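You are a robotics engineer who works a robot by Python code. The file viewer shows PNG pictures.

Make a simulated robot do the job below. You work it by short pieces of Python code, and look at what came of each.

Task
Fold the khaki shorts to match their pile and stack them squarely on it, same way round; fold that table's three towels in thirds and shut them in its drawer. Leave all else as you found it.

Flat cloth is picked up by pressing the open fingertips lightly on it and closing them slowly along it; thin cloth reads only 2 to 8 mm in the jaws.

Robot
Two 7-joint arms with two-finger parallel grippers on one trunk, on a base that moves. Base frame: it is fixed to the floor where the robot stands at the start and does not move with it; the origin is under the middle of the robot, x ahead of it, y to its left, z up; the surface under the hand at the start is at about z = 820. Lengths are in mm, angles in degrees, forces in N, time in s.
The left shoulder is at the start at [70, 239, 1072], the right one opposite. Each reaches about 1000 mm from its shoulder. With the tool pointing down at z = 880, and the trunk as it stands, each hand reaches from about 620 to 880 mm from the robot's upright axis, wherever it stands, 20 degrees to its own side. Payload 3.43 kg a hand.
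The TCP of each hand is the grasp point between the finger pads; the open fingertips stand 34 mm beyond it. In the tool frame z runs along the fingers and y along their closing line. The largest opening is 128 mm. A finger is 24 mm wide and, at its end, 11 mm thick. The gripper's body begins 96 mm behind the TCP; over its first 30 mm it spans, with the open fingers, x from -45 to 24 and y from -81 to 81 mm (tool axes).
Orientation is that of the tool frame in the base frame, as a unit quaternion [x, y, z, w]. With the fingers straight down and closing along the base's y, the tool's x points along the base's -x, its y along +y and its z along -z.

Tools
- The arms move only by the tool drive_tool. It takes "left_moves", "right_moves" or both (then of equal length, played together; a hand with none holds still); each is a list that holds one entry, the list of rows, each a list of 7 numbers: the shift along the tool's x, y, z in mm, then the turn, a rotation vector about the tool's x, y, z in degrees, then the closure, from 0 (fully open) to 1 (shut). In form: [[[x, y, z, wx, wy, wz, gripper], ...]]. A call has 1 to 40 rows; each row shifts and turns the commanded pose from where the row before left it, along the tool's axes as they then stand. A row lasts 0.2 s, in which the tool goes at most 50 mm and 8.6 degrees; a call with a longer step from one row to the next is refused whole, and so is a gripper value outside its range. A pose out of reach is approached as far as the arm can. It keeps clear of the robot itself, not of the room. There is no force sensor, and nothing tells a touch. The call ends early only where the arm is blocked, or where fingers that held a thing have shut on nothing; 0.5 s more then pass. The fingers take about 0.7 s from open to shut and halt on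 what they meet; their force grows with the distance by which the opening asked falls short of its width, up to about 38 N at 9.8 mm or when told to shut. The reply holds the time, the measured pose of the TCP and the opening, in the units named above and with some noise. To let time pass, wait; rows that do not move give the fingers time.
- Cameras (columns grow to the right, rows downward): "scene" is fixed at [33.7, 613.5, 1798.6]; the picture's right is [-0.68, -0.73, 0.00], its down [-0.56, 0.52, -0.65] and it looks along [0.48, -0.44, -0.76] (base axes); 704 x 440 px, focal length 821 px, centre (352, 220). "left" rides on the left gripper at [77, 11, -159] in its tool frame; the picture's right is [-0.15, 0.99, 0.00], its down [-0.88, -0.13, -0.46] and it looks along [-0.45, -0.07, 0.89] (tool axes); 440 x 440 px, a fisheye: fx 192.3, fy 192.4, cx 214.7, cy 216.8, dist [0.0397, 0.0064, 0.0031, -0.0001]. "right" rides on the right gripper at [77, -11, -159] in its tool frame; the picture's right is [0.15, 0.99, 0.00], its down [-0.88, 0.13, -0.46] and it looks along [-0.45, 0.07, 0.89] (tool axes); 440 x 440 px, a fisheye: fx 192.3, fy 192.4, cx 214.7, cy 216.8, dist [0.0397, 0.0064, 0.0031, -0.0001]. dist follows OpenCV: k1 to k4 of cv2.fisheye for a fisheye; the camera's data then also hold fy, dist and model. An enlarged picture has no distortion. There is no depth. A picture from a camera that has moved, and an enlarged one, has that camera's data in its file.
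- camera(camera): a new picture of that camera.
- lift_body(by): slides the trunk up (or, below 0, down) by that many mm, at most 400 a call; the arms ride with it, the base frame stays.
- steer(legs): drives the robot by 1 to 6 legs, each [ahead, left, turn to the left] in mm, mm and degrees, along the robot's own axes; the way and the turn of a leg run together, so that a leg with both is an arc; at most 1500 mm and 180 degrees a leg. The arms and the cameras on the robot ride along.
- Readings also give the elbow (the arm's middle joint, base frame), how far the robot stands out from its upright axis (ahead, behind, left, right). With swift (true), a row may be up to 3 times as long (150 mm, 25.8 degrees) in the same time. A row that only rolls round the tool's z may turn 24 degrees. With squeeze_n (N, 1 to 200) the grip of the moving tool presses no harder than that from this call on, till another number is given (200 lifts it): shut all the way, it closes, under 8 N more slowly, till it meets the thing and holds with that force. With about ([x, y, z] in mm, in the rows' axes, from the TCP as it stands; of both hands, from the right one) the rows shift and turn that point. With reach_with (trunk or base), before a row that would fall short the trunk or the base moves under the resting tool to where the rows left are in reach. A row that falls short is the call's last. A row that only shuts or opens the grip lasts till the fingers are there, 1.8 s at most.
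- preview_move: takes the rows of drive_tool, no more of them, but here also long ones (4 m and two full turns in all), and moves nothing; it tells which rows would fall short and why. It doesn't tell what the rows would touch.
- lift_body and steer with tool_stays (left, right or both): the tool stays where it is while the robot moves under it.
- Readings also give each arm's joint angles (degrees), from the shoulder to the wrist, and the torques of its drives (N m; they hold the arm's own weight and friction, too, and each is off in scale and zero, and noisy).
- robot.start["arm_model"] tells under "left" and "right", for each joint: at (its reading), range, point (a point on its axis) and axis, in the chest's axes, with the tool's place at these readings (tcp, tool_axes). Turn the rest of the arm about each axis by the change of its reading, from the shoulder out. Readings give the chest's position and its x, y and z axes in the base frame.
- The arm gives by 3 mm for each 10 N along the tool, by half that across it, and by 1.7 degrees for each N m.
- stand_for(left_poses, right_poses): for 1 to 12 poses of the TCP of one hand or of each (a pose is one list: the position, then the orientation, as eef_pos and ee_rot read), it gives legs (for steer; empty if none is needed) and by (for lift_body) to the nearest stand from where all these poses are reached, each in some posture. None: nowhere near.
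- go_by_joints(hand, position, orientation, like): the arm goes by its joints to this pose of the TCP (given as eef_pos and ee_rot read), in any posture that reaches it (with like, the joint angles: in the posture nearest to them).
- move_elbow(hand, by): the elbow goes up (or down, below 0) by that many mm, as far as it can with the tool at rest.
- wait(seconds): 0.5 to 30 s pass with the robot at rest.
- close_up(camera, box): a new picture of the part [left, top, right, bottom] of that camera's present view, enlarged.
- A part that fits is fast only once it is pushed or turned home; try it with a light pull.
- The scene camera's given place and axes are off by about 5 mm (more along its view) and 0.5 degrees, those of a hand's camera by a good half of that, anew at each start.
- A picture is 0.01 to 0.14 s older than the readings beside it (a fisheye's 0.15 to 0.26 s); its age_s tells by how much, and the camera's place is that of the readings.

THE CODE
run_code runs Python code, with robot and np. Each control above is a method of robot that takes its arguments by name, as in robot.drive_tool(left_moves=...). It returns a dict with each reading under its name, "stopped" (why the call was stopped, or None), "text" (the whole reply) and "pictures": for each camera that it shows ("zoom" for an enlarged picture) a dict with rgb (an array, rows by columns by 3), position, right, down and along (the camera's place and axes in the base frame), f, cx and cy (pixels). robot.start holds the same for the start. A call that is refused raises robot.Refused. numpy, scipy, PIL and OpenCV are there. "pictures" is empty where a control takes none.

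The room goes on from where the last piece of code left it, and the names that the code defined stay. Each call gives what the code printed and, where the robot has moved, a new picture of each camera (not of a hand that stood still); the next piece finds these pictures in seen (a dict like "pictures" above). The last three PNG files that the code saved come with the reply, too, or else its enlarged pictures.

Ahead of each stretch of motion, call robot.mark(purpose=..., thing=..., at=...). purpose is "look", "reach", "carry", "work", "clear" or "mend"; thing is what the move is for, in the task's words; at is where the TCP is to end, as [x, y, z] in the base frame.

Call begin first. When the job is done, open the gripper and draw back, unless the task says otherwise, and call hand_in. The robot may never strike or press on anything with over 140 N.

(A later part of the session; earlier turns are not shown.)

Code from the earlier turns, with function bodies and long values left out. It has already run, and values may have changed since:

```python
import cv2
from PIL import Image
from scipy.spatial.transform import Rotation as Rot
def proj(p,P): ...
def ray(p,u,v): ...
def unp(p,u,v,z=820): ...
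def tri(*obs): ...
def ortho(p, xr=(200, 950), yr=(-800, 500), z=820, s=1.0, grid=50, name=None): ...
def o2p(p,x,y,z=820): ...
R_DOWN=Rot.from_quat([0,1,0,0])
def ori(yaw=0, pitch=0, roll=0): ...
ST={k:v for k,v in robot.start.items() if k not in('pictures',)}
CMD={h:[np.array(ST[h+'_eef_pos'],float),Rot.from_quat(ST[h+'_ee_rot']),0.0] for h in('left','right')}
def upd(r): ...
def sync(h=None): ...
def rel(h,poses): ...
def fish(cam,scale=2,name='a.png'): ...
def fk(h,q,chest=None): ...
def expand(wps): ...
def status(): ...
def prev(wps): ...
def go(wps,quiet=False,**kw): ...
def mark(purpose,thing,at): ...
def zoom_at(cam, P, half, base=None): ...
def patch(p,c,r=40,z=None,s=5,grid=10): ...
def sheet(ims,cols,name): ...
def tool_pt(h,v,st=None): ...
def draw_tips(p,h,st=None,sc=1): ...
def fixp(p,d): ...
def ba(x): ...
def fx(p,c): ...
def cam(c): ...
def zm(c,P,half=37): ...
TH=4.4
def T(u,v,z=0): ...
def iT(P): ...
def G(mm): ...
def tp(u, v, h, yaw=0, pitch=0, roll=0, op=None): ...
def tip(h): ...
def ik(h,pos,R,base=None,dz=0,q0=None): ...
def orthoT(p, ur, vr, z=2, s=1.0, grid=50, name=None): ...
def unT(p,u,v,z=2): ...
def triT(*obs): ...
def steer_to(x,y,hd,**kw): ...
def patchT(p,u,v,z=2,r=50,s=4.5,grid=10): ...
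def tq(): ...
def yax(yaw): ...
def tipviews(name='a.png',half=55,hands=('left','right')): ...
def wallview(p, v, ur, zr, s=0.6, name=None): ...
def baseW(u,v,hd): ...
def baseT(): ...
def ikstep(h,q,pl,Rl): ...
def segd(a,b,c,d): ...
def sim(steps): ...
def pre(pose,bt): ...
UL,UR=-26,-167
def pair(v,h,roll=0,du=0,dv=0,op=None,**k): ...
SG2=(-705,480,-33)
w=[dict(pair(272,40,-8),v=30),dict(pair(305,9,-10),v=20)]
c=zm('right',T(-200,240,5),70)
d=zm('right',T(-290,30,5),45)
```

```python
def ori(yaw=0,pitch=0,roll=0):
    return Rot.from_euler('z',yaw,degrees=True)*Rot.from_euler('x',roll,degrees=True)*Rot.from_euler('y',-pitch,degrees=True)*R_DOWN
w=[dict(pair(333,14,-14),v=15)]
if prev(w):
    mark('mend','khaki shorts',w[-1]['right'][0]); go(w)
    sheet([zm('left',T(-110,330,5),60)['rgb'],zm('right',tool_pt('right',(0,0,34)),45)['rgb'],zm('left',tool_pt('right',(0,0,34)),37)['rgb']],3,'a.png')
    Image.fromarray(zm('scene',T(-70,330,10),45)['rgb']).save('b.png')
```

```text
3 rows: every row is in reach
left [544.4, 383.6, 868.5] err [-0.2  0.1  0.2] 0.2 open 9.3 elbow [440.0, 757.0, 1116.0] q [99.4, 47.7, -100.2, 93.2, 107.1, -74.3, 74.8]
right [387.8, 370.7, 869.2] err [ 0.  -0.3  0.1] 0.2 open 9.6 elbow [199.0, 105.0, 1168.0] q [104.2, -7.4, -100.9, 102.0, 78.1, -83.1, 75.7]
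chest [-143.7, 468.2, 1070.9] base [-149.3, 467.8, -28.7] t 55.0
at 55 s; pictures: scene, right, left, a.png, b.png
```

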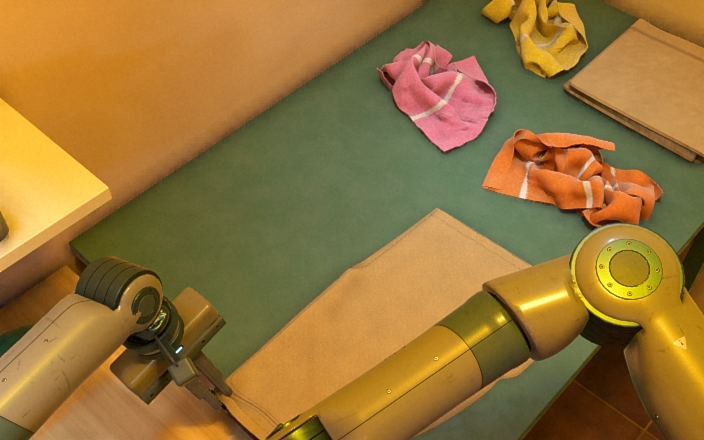

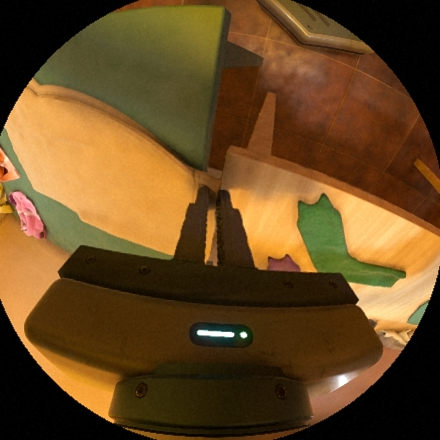

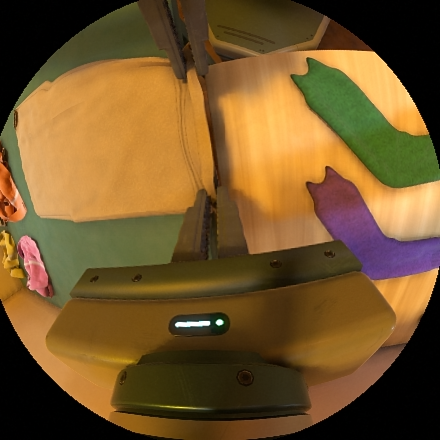

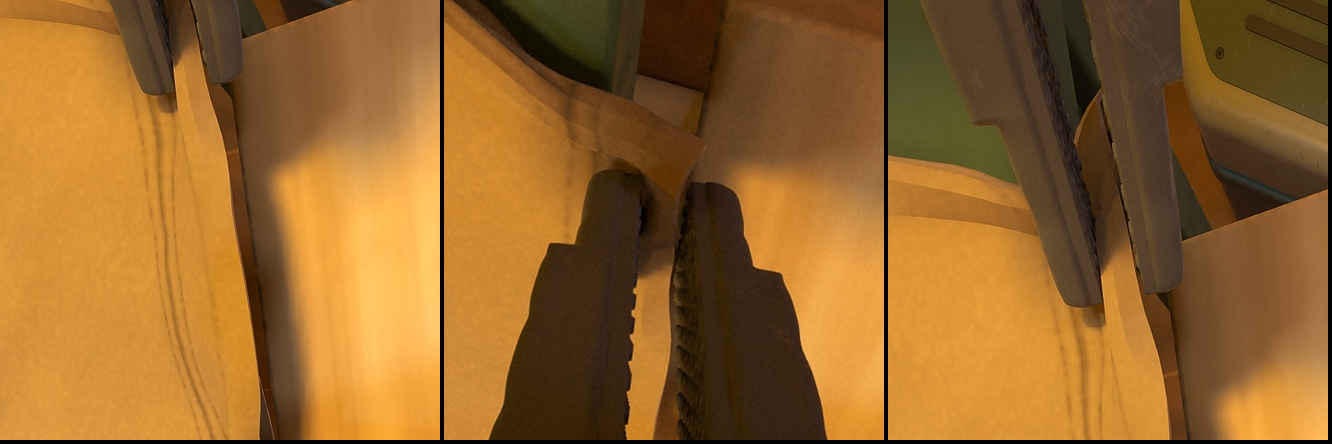

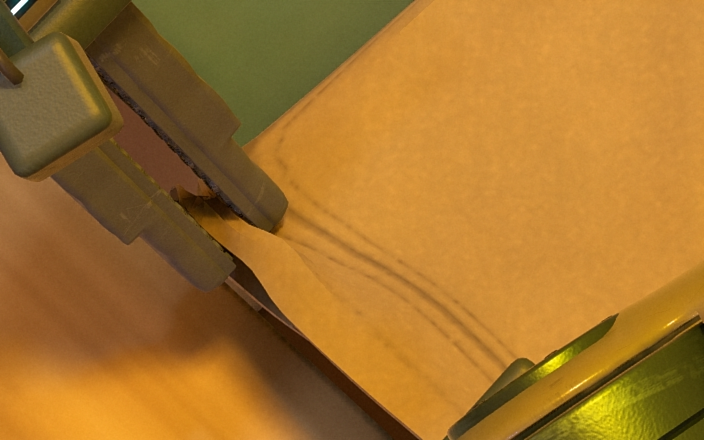

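```python
w=[{'right':tp(-167,340,18,0,20,-18,36),'n':2},{'right':tp(-160,378,22,0,22,-36,64),'v':20}]
sim([('arms',w+[{'right':tp(-160,345,-15,0,22,-40)}])])
if prev(w+[{'right':tp(-160,345,-15,0,22,-40)}]):
    mark('mend','khaki shorts',w[-1]['right'][0]); go(w)
    a=zm('right',T(-150,335,0),50); b=zm('left',T(-150,335,0),45)
    sheet([a['rgb'],b['rgb']],2,'a.png')
    Image.fromarray(zm('scene',T(-70,330,10),45)['rgb']).save('b.png')
```

```text
gap 76 vmin 37 | r e0 q[105, -11, -102, 100, 79, -86, 76] el[-378, 114, 352]
  gap 74 vmin 87 | r e30 q[109, -21, -106, 96, 78, -92, 75] el[-365, 192, 367]
  gap 78 vmin 119 | r e18 q[89, -21, -100, 92, 58, -114, 68] el[-349, 184, 237]
7 rows: every row is in reach
left [544.6, 383.6, 868.5] err [-0.   0.1  0.2] 0.2 open 8.1 elbow [440.0, 756.0, 1117.0] q [99.4, 47.6, -100.2, 93.1, 107.0, -74.3, 74.9]
right [389.7, 426.7, 872.7] err [ 0.3 -0.4  0.7] 0.1 open 63.8 elbow [227.0, 220.0, 1103.0] q [95.4, -23.4, -97.0, 91.0, 65.4, -110.7, 70.6]
chest [-143.6, 468.9, 1071.1] base [-149.3, 467.8, -28.7] t 57.0
at 57 s; pictures: scene, right, a.png, b.png
```

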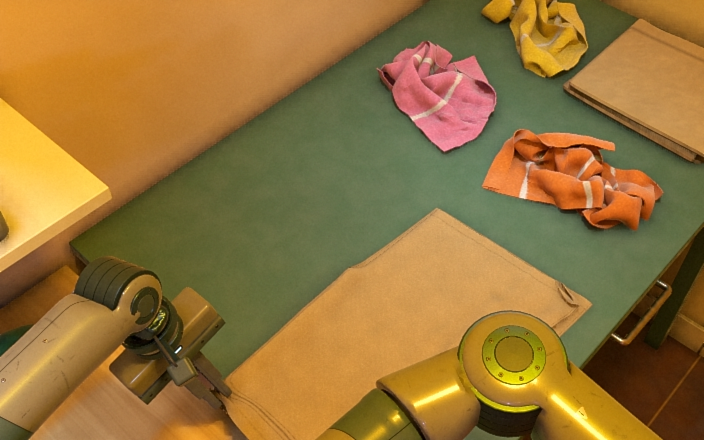

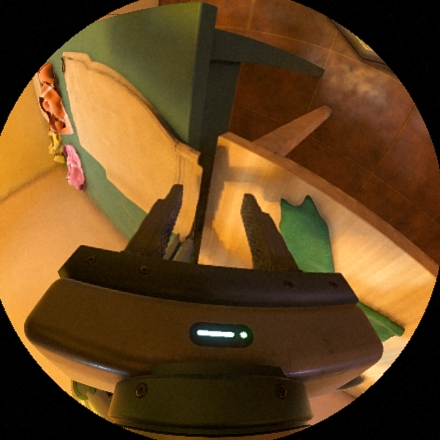

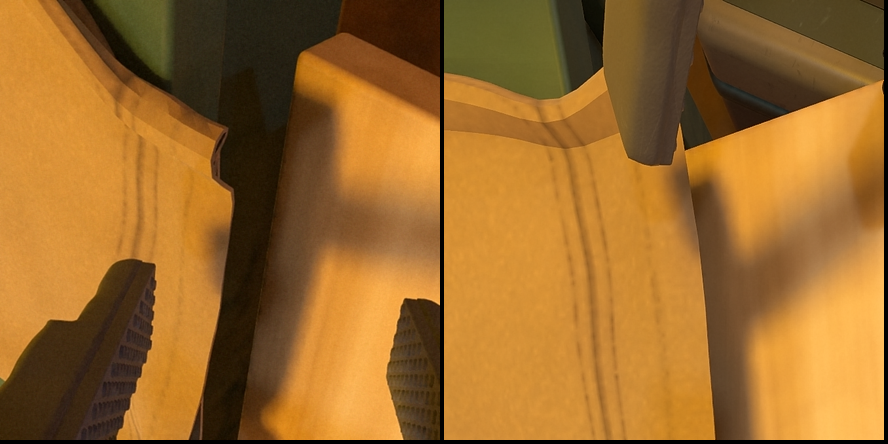

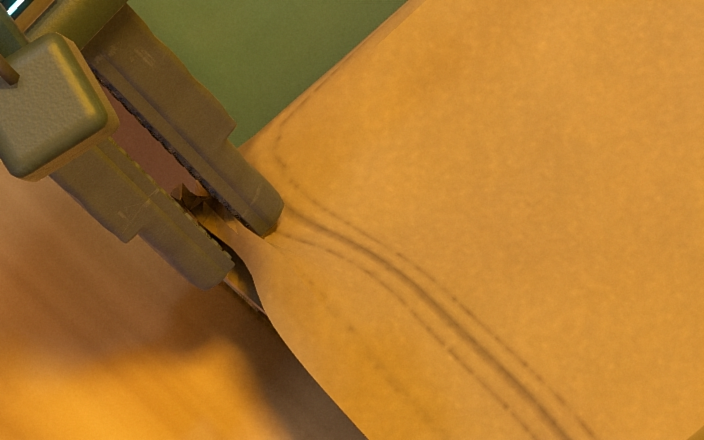

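```python
def bright(im,g=0.5,sc=2):
    a=(np.clip(im/255.,0,1)**g*255).astype(np.uint8); return cv2.resize(a,None,fx=sc,fy=sc,interpolation=cv2.INTER_CUBIC)
a=zm('right',T(-185,320,0),37); b=zm('right',T(-80,335,0),37)
sheet([bright(a['rgb'],0.55,1.8),bright(b['rgb'],0.55,1.8)],2,'a.png')
print([proj(a,T(-185,v,h)).round() for v,h in[(311,0),(311,-25),(345,5),(325,0)]])
```

```text
[array([197., 216.]), array([270., 184.]), array([295., 290.]), array([242., 242.])]
at 57 s; pictures: a.png
```

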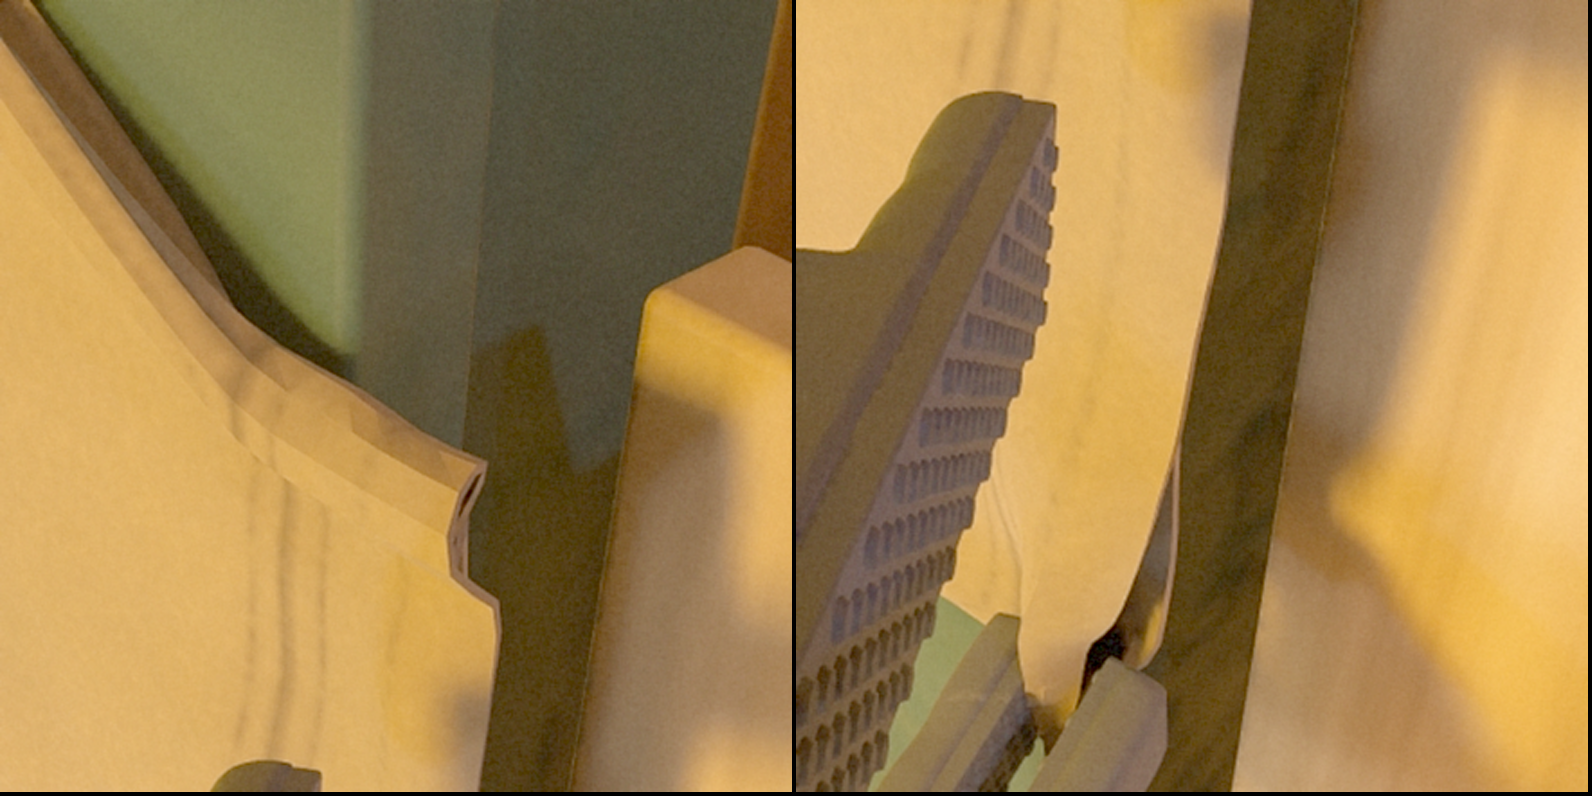

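```python
def tpc(u,v,h,yaw=0,pitch=0,roll=0,op=None):
    R=ori(yaw+TH,pitch,roll); return (T(u,v,h)-R.apply([0,0,34]),R,None if op is None else G(op))
w=[{'right':tpc(-162,322,6,0,20,-34,60),'v':25},{'right':tpc(-162,322,6,0,20,-34,0),'n':5},{'right':(None,None,None),'n':1}]
w2=[{'left':tpc(-26,305,80,0,-8,-20),'right':tpc(-162,296,76,0,20,-26),'v':30},{'left':tpc(-26,255,160,0,-8,-22),'right':tpc(-162,248,156,0,20,-24),'v':35}]
if prev(w+w2):
    mark('mend','khaki shorts',w[0]['right'][0]); go(w)
    if ST['right_opening']>1.5:
        mark('mend','khaki shorts',w2[-1]['right'][0]); go(w2)
    sheet([zm('left',T(-120,290,80),70)['rgb'],zm('right',T(-150,290,70),70)['rgb']],2,'a.png')
```

```text
15 rows: every row is in reach
left [544.3, 384.0, 868.4] err [-0.3  0.5  0.1] 0.2 open 8.1 elbow [440.0, 757.0, 1116.0] q [99.4, 47.6, -100.2, 93.2, 107.1, -74.3, 74.9]
right [392.5, 370.3, 852.8] err [-0.3 -0.2  0.3] 0.1 open 9.9 elbow [220.0, 171.0, 1129.0] q [99.4, -16.8, -102.8, 95.8, 70.3, -101.7, 72.5]
chest [-143.8, 468.8, 1070.3] base [-149.3, 467.8, -28.7] t 59.9
left [549.6, 310.7, 1011.0] err [-0.7  0.5 -0.2] 0.1 open 8.1 elbow [440.0, 708.0, 1173.0] q [107.3, 40.4, -93.7, 83.8, 114.9, -79.2, 75.2]
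right [397.9, 291.5, 1005.1] err [-1.  -0.4 -0.1] 0.4 open 9.9 elbow [167.0, 70.0, 1228.0] q [111.6, -0.9, -91.3, 99.7, 82.8, -98.2, 61.6]
chest [-143.7, 468.0, 1071.2] base [-149.3, 467.8, -28.7] t 62.3
at 62 s; pictures: scene, right, left, a.png
```

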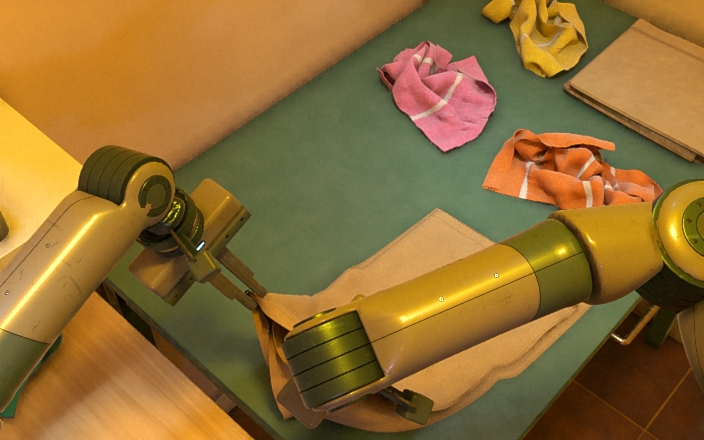

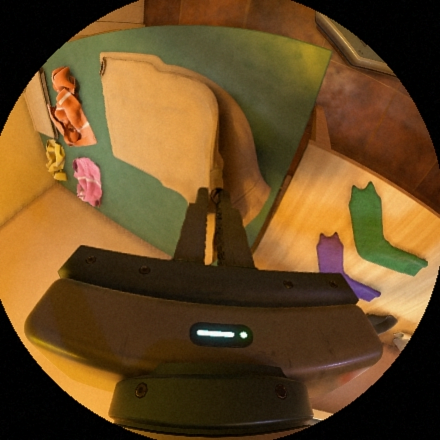

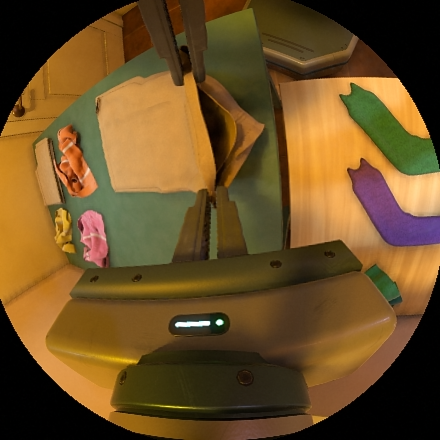

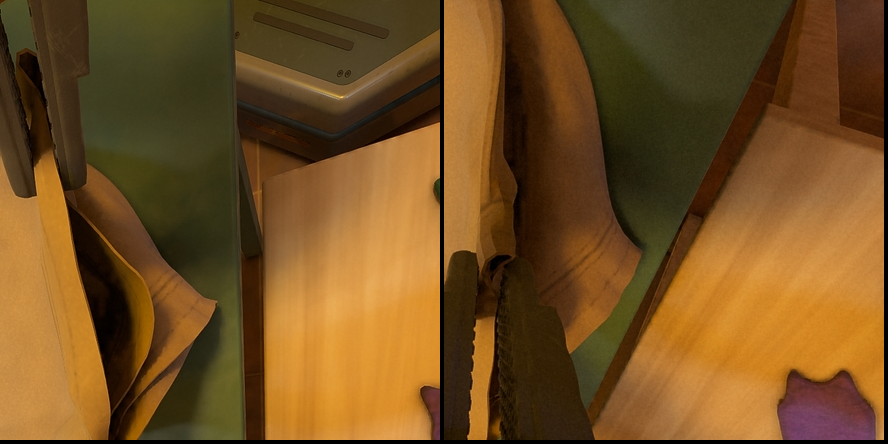

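```python
P3={k:fx(v,k) for k,v in seen.items()}
a=zm('left',T(-140,290,30),37); b=zm('right',T(-140,290,30),37); c=zm('scene',T(-120,290,40),45)
sheet([bright(a['rgb'],0.7,1.5),bright(b['rgb'],0.7,1.5)],2,'a.png'); Image.fromarray(bright(c['rgb'],0.7,1.5)).save('b.png')
d=fx(robot.close_up(camera='left',box=[0,70,74,144])['pictures']['zoom'],'left'); Image.fromarray(wallview(d,-800,(-1400,400),(0,1400),0.5)).save('c.png')
```

```text
at 62 s; pictures: a.png, b.png, c.png
```

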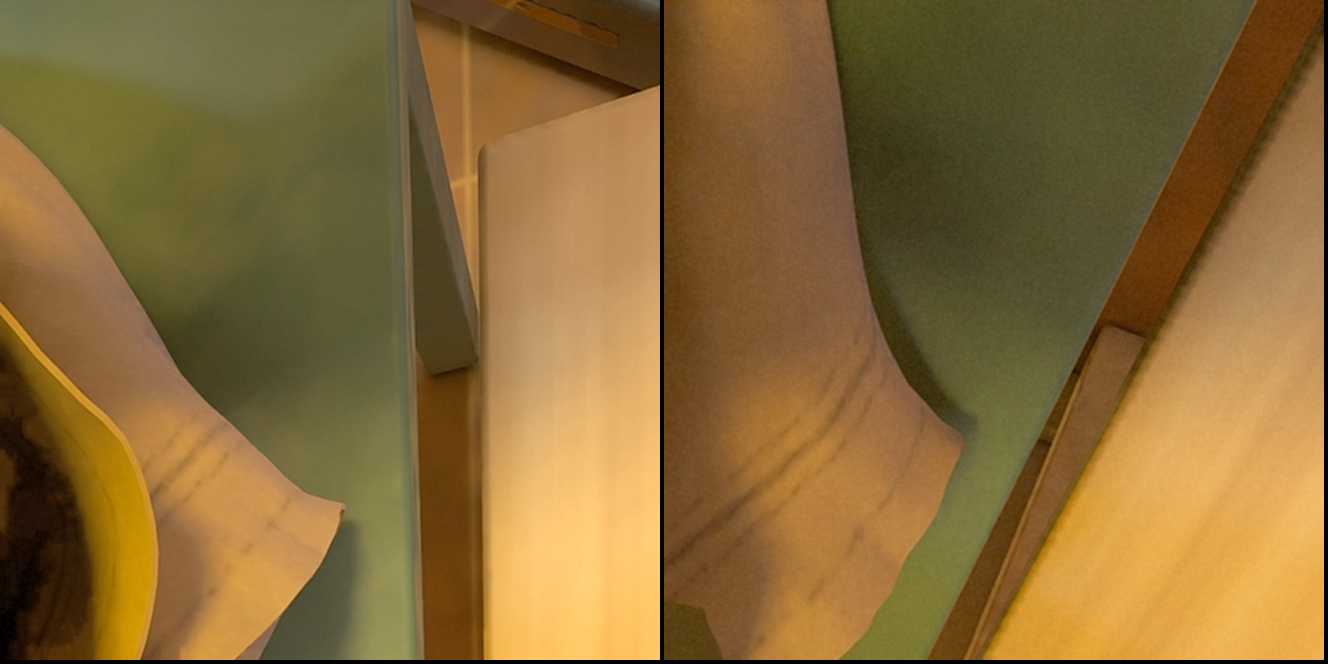

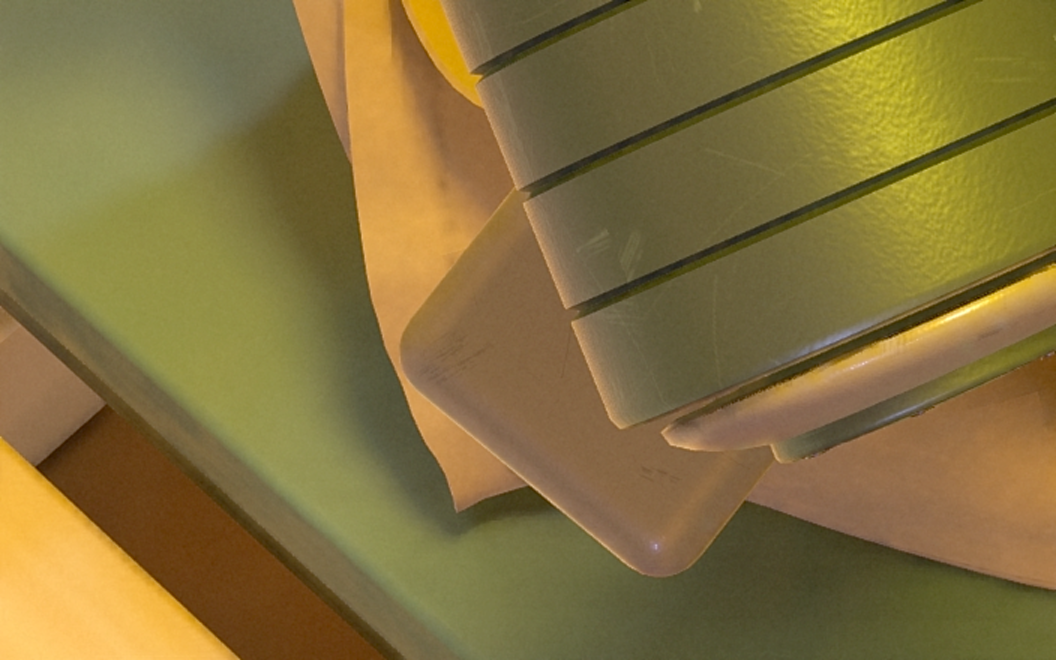

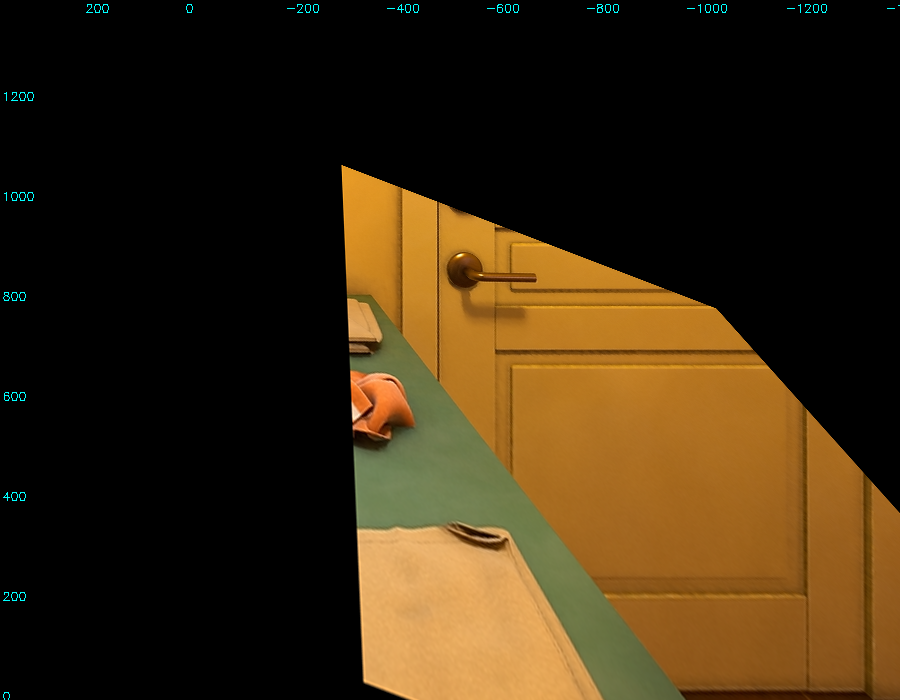

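```python
def pr(v,h,rl=-22,rr=-26,dvr=-7,dhr=-4,uL=-26,uR=-162,pl=-8,pp=20,**k):
    return dict({'left':tpc(uL,v,h,0,pl,rl),'right':tpc(uR,v+dvr,h+dhr,0,pp,rr)},**k)
w=[dict(pr(285,158),v=16),dict(pr(300,135),v=16),dict(pr(328,78),v=25),dict(pr(352,16,-20,-30),v=25)]
if prev(w):
    mark('mend','khaki shorts',w[-1]['right'][0]); go(w)
    a=zm('right',T(-170,350,0),45); b=zm('left',T(-150,350,0),45)
    sheet([bright(a['rgb'],0.7,1.5),bright(b['rgb'],0.7,1.5)],2,'a.png')
```

```text
10 rows: every row is in reach
left [542.4, 406.2, 867.3] err [-0.5  0.4 -0.3] 0.2 open 8.1 elbow [428.0, 798.0, 1104.0] q [97.8, 53.5, -98.4, 97.2, 107.3, -70.0, 72.2]
right [391.3, 391.4, 858.7] err [ 0.1 -0.2 -1. ] 0.3 open 9.9 elbow [218.0, 180.0, 1148.0] q [102.3, -17.8, -102.9, 95.4, 74.0, -96.9, 74.6]
chest [-143.8, 468.9, 1070.2] base [-149.3, 467.8, -28.7] t 65.7
at 66 s; pictures: scene, right, left, a.png
```

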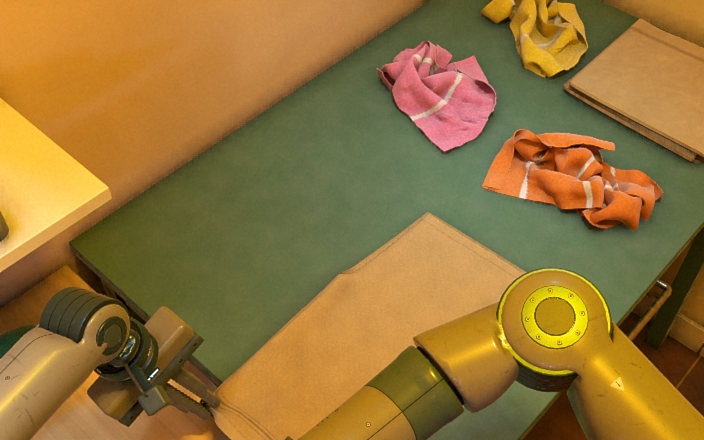

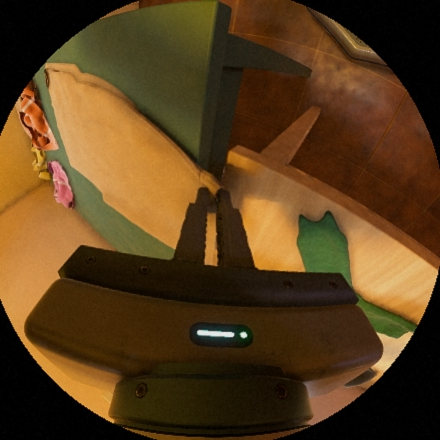

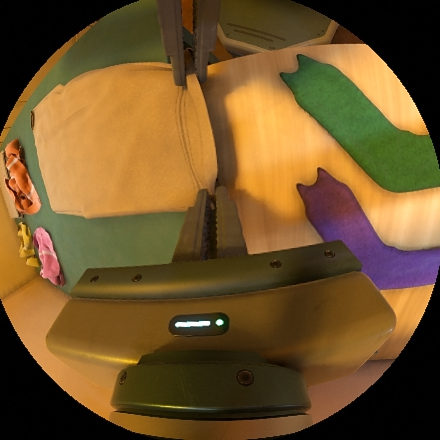

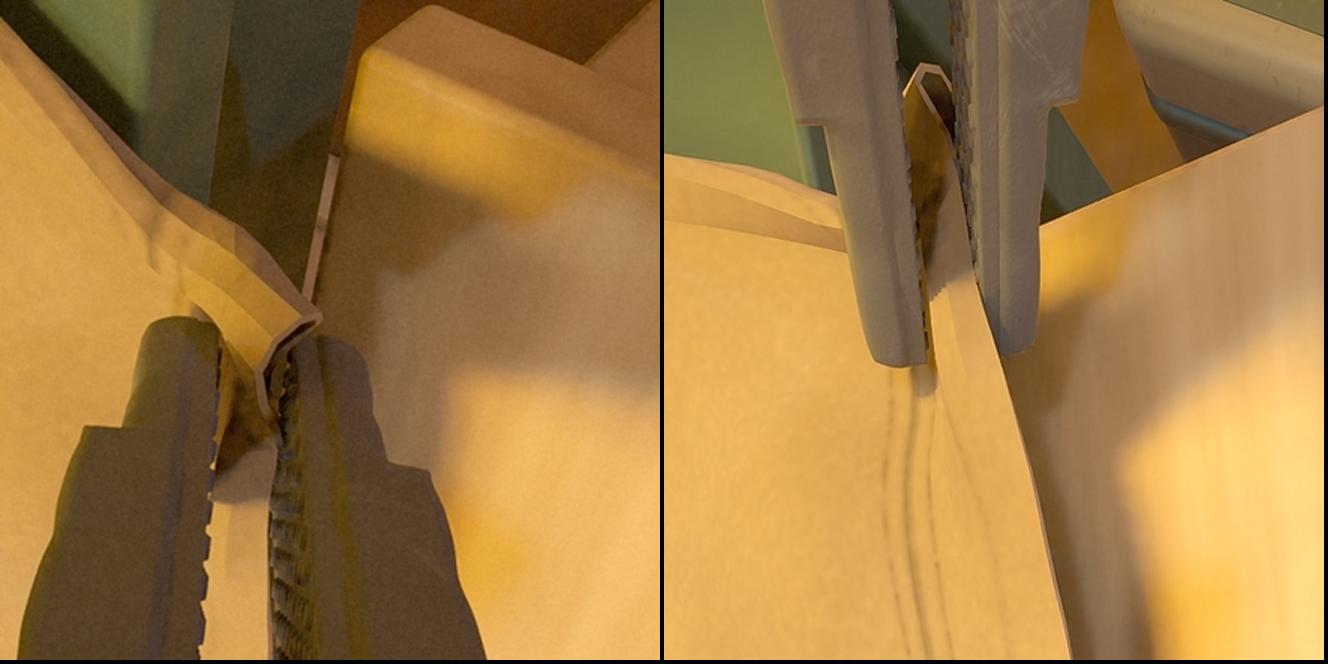

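```python
w=[{'right':tpc(-166,356,12,0,22,-33,40),'n':2},{'right':tpc(-180,388,14,0,32,-40,84),'v':20}]
if prev(w):
    mark('mend','khaki shorts',w[-1]['right'][0]); go(w)
    a=zm('right',T(-175,345,-15),40); b=zm('left',T(-150,350,0),45)
    sheet([bright(a['rgb'],0.6,1.8),bright(b['rgb'],0.7,1.5)],2,'a.png')
    print(iT(a['position']),[(proj(a,T(-185,v,h))*1.8).round() for v,h in[(311,0),(311,-25),(367,0),(340,-30),(335,-55)]])
```

```text
4 rows: every row is in reach
left [542.4, 405.9, 867.5] err [-0.5  0.1 -0.1] 0.2 open 8.1 elbow [428.0, 798.0, 1104.0] q [97.7, 53.5, -98.4, 97.2, 107.3, -69.9, 72.2]
right [363.7, 433.4, 855.9] err [ 0.3 -1.7 -0.2] 0.5 open 84.1 elbow [228.0, 218.0, 1072.0] q [91.0, -23.3, -99.9, 101.6, 53.7, -115.6, 74.8]
chest [-143.8, 469.0, 1071.1] base [-149.3, 467.8, -28.7] t 67.0
[-345.4  456.5  112.4] [array([133., 270.]), array([276., 192.]), array([435., 524.]), array([451., 295.]), array([550., 199.])]
at 67 s; pictures: scene, right, a.png
```

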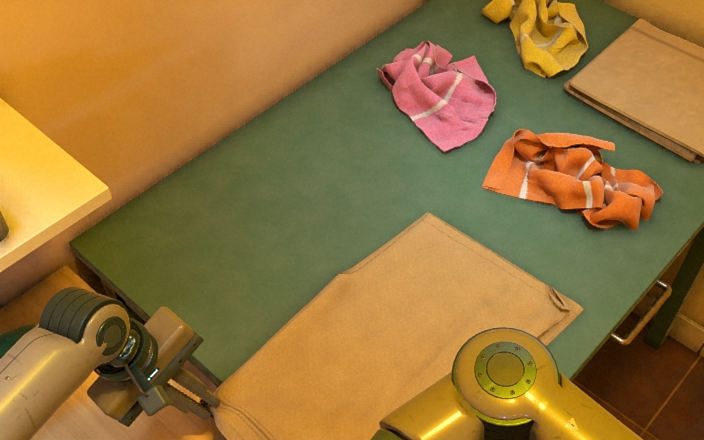

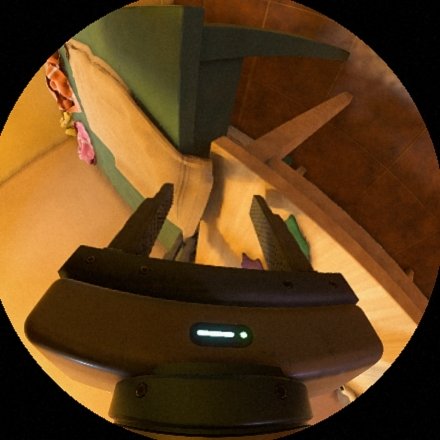

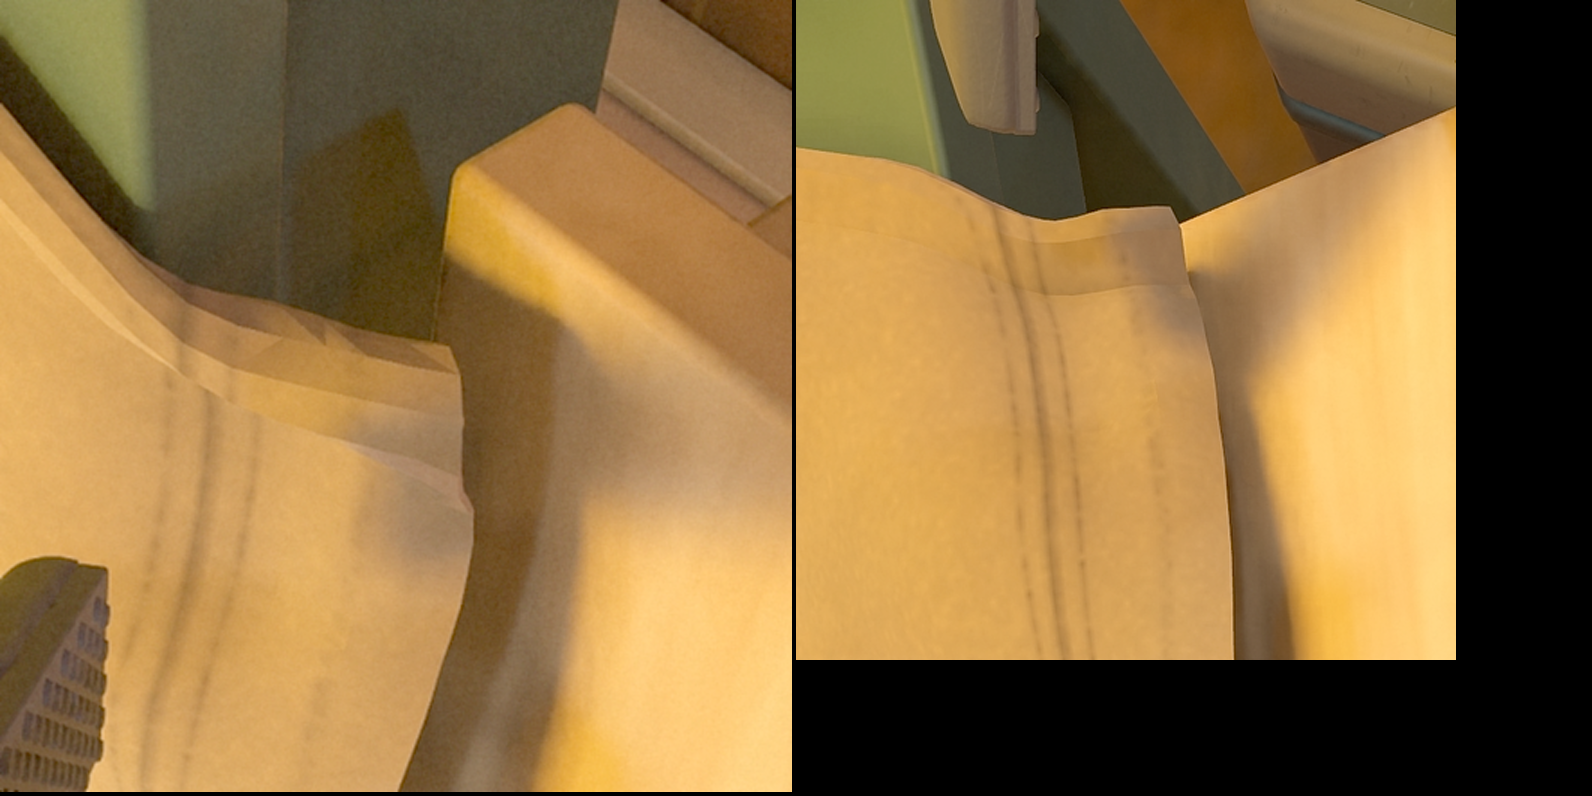

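```python
X,res=tri((a,448/1.8,345/1.8),(b,(1172-796)/1.5,208/1.5)); print(iT(X),res)
X,res=tri((a,472/1.8,510/1.8),(b,(1192-796)/1.5,290/1.5)); print(iT(X),res)
for uv in [(150,262),(200,288),(280,305),(325,320),(345,335)]:
    print(uv,[unT(a,uv[0]/1.8,uv[1]/1.8,z) for z in (3,-5,-15)])
for p in [(-183,365,-20),(-183,355,-20),(-183,345,-30),(-183,325,-40),(-183,360,-10),(-140,335,-40),(-140,320,-50)]: print(p,(proj(a,T(*p))*1.8).round())
e=zm('right',T(-280,90,5),37); f=zm('scene',T(-290,-60,5),70)
sheet([orthoT(e,(-340,-200),(-50,200),z=4,s=3,grid=20),orthoT(f,(-340,-200),(-150,100),z=4,s=3,grid=20)],2,'a.png')
g=zm('right',T(-70,355,-5),37); Image.fromarray(bright(g['rgb'],0.6,1.8)).save('b.png')
```

```text
[-187.5  351.6  -21.6] [3.4 3.4]
[-168.7  359.1  -17. ] [0.3 0.3]
(150, 262) [array([-192.8,  318.3,    3. ]), array([-181.7,  308.2,   -5. ]), array([-167.7,  295.6,  -15. ])]
(200, 288) [array([-195.4,  327.7,    3. ]), array([-184.4,  318.3,   -5. ]), array([-170.7,  306.5,  -15. ])]
(280, 305) [array([-202.8,  341.9,    3. ]), array([-192.4,  333.5,   -5. ]), array([-179.4,  323. ,  -15. ])]
(325, 320) [array([-206. ,  349.3,    3. ]), array([-195.8,  341.4,   -5. ]), array([-183. ,  331.6,  -15. ])]
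(345, 335) [array([-206.2,  352.6,    3. ]), array([-196.,  345.,   -5.]), array([-183.2,  335.5,  -15. ])]
(-183, 365, -20) [532. 449.]
(-183, 355, -20) [477. 404.]
(-183, 345, -30) [476. 327.]
(-183, 325, -40) [424. 215.]
(-183, 360, -10) [450. 463.]
(-140, 335, -40) [442. 472.]
(-140, 320, -50) [420. 390.]
at 67 s; pictures: a.png, b.png
```

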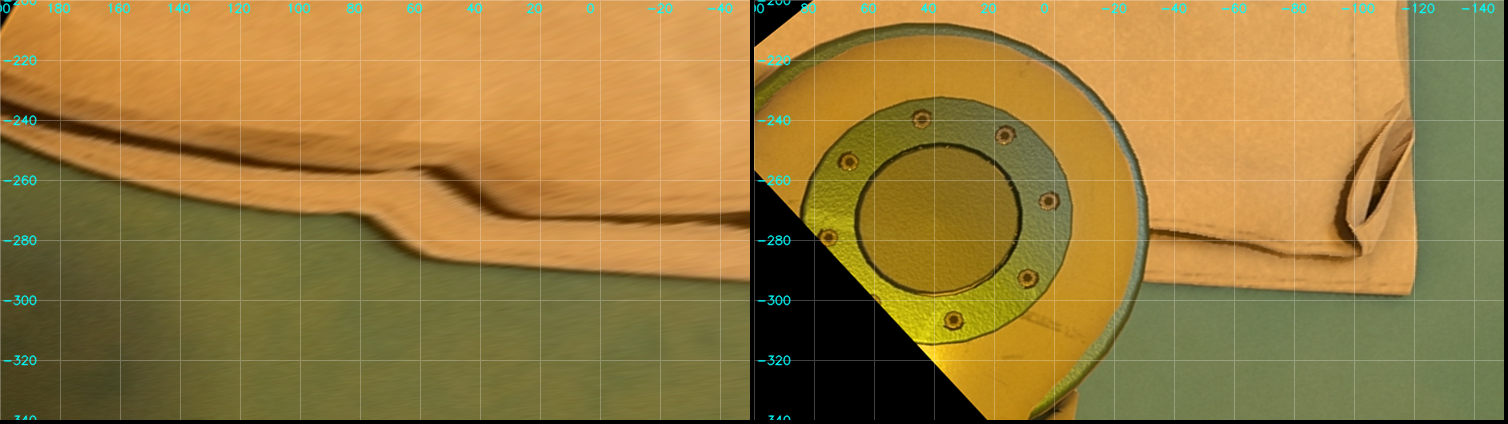

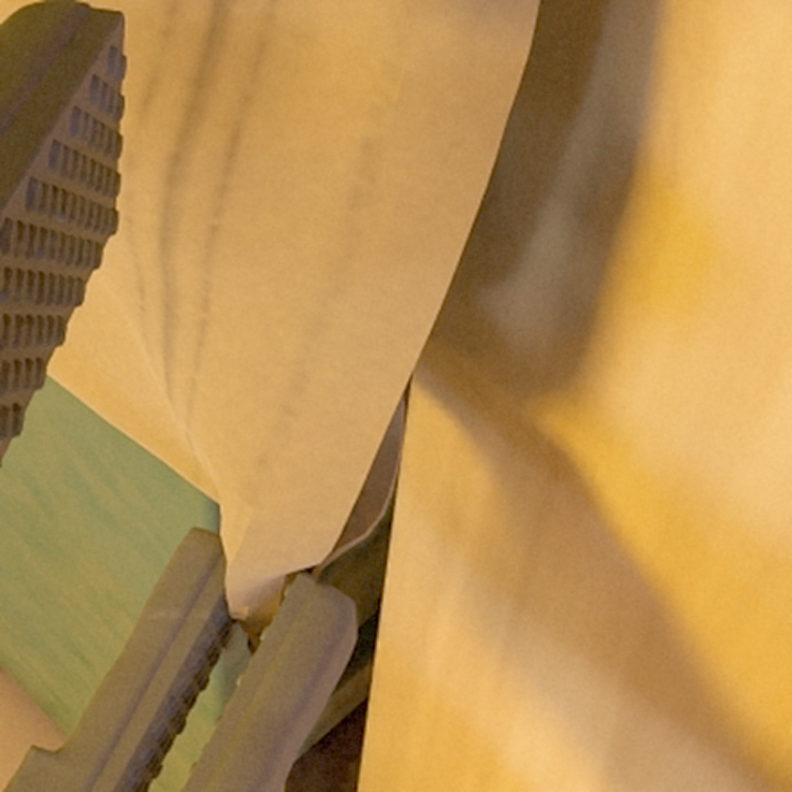

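```python
X,res=tri((a,457/1.8,178/1.8),(P3['left'],281,83),(P3['right'],309,141)); print(iT(X),res)
X,res=tri((a,457/1.8,178/1.8),(P3['left'],281,83)); print(iT(X),res)
for z in(-30,-40,-50,-60): print(z,unT(a,457/1.8,178/1.8,z),unT(b,(1178-796)/1.5,224/1.5,z),unT(b,(1455-796)/1.5,108/1.5,z),unT(P3['left'],281,83,z),unT(g,412/1.8,380/1.8,z))
print(tip('right'),iT(tool_pt('right',(12,42+8,34))),iT(tool_pt('right',(-12,42,34))),iT(tool_pt('right',(24,81,-96))))
```

```text
[-194.1  329.6  -41.6] [2.3 2.8 4.2]
[-192.7  331.5  -39.4] [0.9 0.9]
-30 [-202.5  338.4  -30. ] [-187.   353.1  -30. ] [-187.   413.6  -30. ] [-189.4  332.4  -30. ] [-20.4 337.2 -30. ]
-40 [-192.4  330.1  -40. ] [-191.8  349.6  -40. ] [-191.9  412.7  -40. ] [-192.4  332.2  -40. ] [  2.4 328.8 -40. ]
-50 [-182.4  321.8  -50. ] [-196.7  346.2  -50. ] [-196.7  411.9  -50. ] [-195.5  331.9  -50. ] [ 25.2 320.4 -50. ]
-60 [-172.4  313.5  -60. ] [-201.5  342.7  -60. ] [-201.6  411.   -60. ] [-198.6  331.7  -60. ] [ 48.1 312.  -60. ]
[-179.7  386.5   13.7] [-190.   420.9  -23.1] [-169.7  422.9   -8.2] [-269.6  510.6   37. ]
at 67 s; pictures: none, as the robot has not moved
```

```python
w=[{'left':tpc(-26,335,80,0,-8,-22),'v':25}]
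if prev(w):
    mark('mend','khaki shorts',w[-1]['left'][0]); go(w)
    a=zm('right',T(-140,335,10),55); b=zm('left',T(-140,340,10),50); c=zm('scene',T(-80,335,40),50)
    sheet([bright(a['rgb'],0.6,1.6),bright(b['rgb'],0.7,1.6)],2,'a.png'); Image.fromarray(bright(c['rgb'],0.7,1.3)).save('b.png')
```

```text
3 rows: every row is in reach
left [543.7, 390.8, 931.1] err [-0.4  0.8 -0.1] 0.2 open 8.1 elbow [428.0, 789.0, 1126.0] q [101.4, 52.1, -94.7, 95.4, 110.4, -74.3, 73.3]
right [363.8, 433.8, 855.6] err [ 0.4 -1.3 -0.5] 0.2 open 84.1 elbow [228.0, 219.0, 1072.0] q [91.0, -23.5, -100.0, 101.3, 53.8, -115.7, 74.8]
chest [-143.9, 469.2, 1071.0] base [-149.4, 467.8, -28.7] t 68.4
at 69 s; pictures: scene, left, a.png, b.png
```

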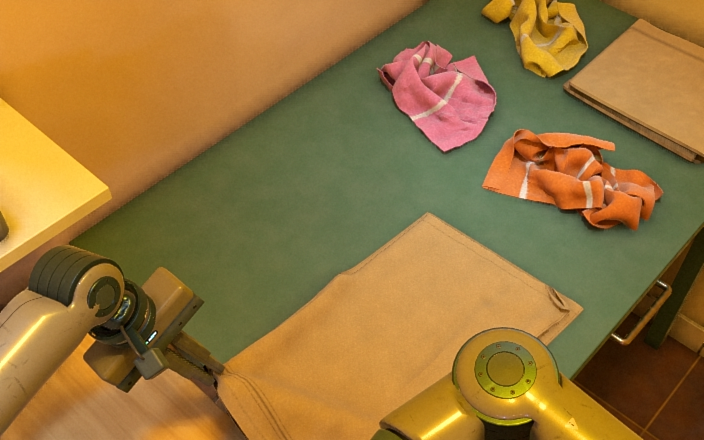

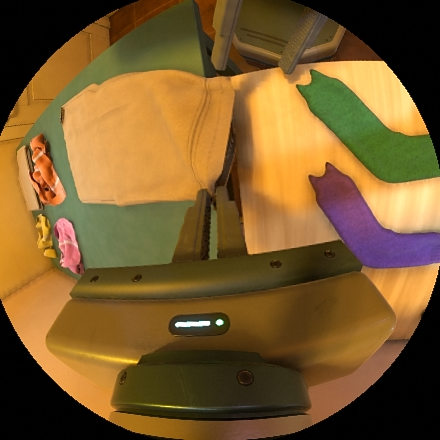

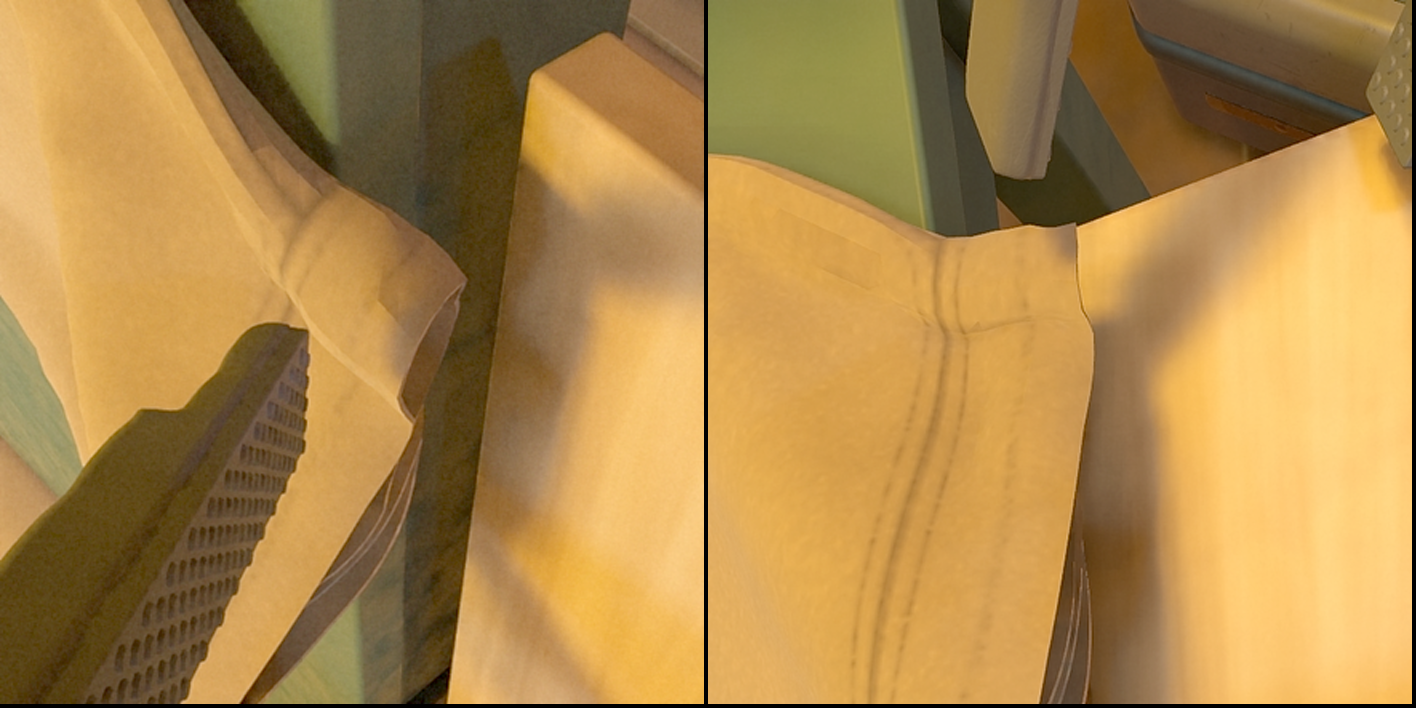

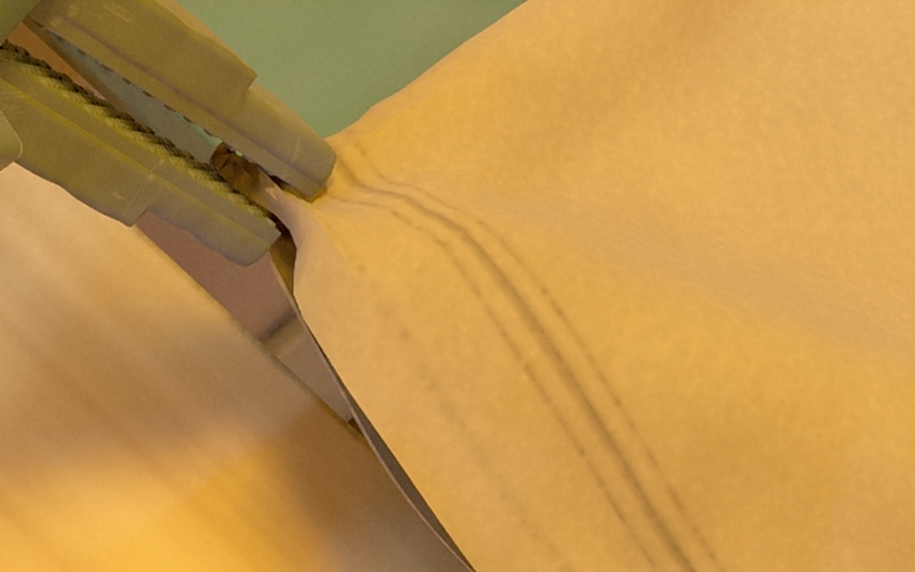

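```python
for pa,pb in[((464,285),(1076,224)),((412,420),(1091,322)),((300,225),(945,238))]:
    X,res=tri((a,pa[0]/1.6,pa[1]/1.6),(b,(pb[0]-708)/1.6,pb[1]/1.6)); print(iT(X),res)
# lowest layer's edge: match the two outlines
for pa in [(420,430),(412,500),(390,560),(330,620)]:
    best=min((tri((a,pa[0]/1.6,pa[1]/1.6),(b,(x-708)/1.6,y/1.6)) for x,y in [(1080,500),(1084,540),(1088,580),(1091,620),(1092,660),(1091,700),(1085,440),(1090,380)]),key=lambda t:t[1][0]); print(pa,iT(best[0]),best[1])
for pa in [(412,430),(370,500),(320,580),(260,680)]:
    best=min((tri((a,pa[0]/1.6,pa[1]/1.6),(b,(x-708)/1.6,y/1.6)) for x,y in [(1093,350),(1089,400),(1082,450),(1075,500),(1067,550),(1058,600),(1049,650),(1041,700)]),key=lambda t:t[1][0]); print('top',pa,iT(best[0]),best[1])
```

```text
[-176.9  351.4    0. ] [1. 1.]
[-151.4  356.9   17.4] [0.2 0.2]
[-178.3  321.7   15.3] [0.7 0.7]
(420, 430) [-130.5  349.7    7.6] [0. 0.]
(412, 500) [-89.1 345.2   4.3] [0.5 0.5]
(390, 560) [-68.6 346.3  13.5] [0. 0.]
(330, 620) [-87.  356.7  42.5] [0.3 0.3]
top (412, 430) [-146.2  356.4   16.5] [0.1 0.1]
top (370, 500) [-133.2  357.9   29.9] [0.1 0.1]
top (320, 580) [-111.7  356.6   44.3] [0. 0.]
top (260, 680) [-107.3  364.7   69.1] [0.5 0.5]
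at 69 s; pictures: none, as the robot has not moved
```

```python
w=[{'right':tpc(-156,345,3,0,28,-40,84),'v':25},{'right':tpc(-154,295,5,0,26,-40,84),'v':18}]
w2=[{'right':tpc(-154,321,27,0,24,-38,0),'n':7},{'right':(None,None,None),'n':1}]
if prev(w+w2):
    mark('mend','khaki shorts',w2[0]['right'][0]); go(w)
    a=zm('right',T(-150,335,0),55); b=zm('left',T(-150,340,0),50)
    sheet([bright(a['rgb'],0.6,1.6),bright(b['rgb'],0.7,1.6)],2,'a.png')
```

```text
14 rows: every row is in reach
left [543.9, 390.5, 930.8] err [-0.2  0.5 -0.4] 0.2 open 8.1 elbow [428.0, 790.0, 1130.0] q [102.3, 52.1, -96.1, 95.4, 111.0, -73.6, 73.0]
right [399.8, 345.6, 849.1] err [ 0.3 -0.2  0.7] 0.3 open 84.1 elbow [220.0, 156.0, 1113.0] q [97.0, -15.0, -104.9, 100.0, 60.4, -105.7, 71.7]
chest [-143.7, 468.8, 1070.9] base [-149.3, 467.8, -28.7] t 71.4
at 71 s; pictures: scene, right, a.png
```

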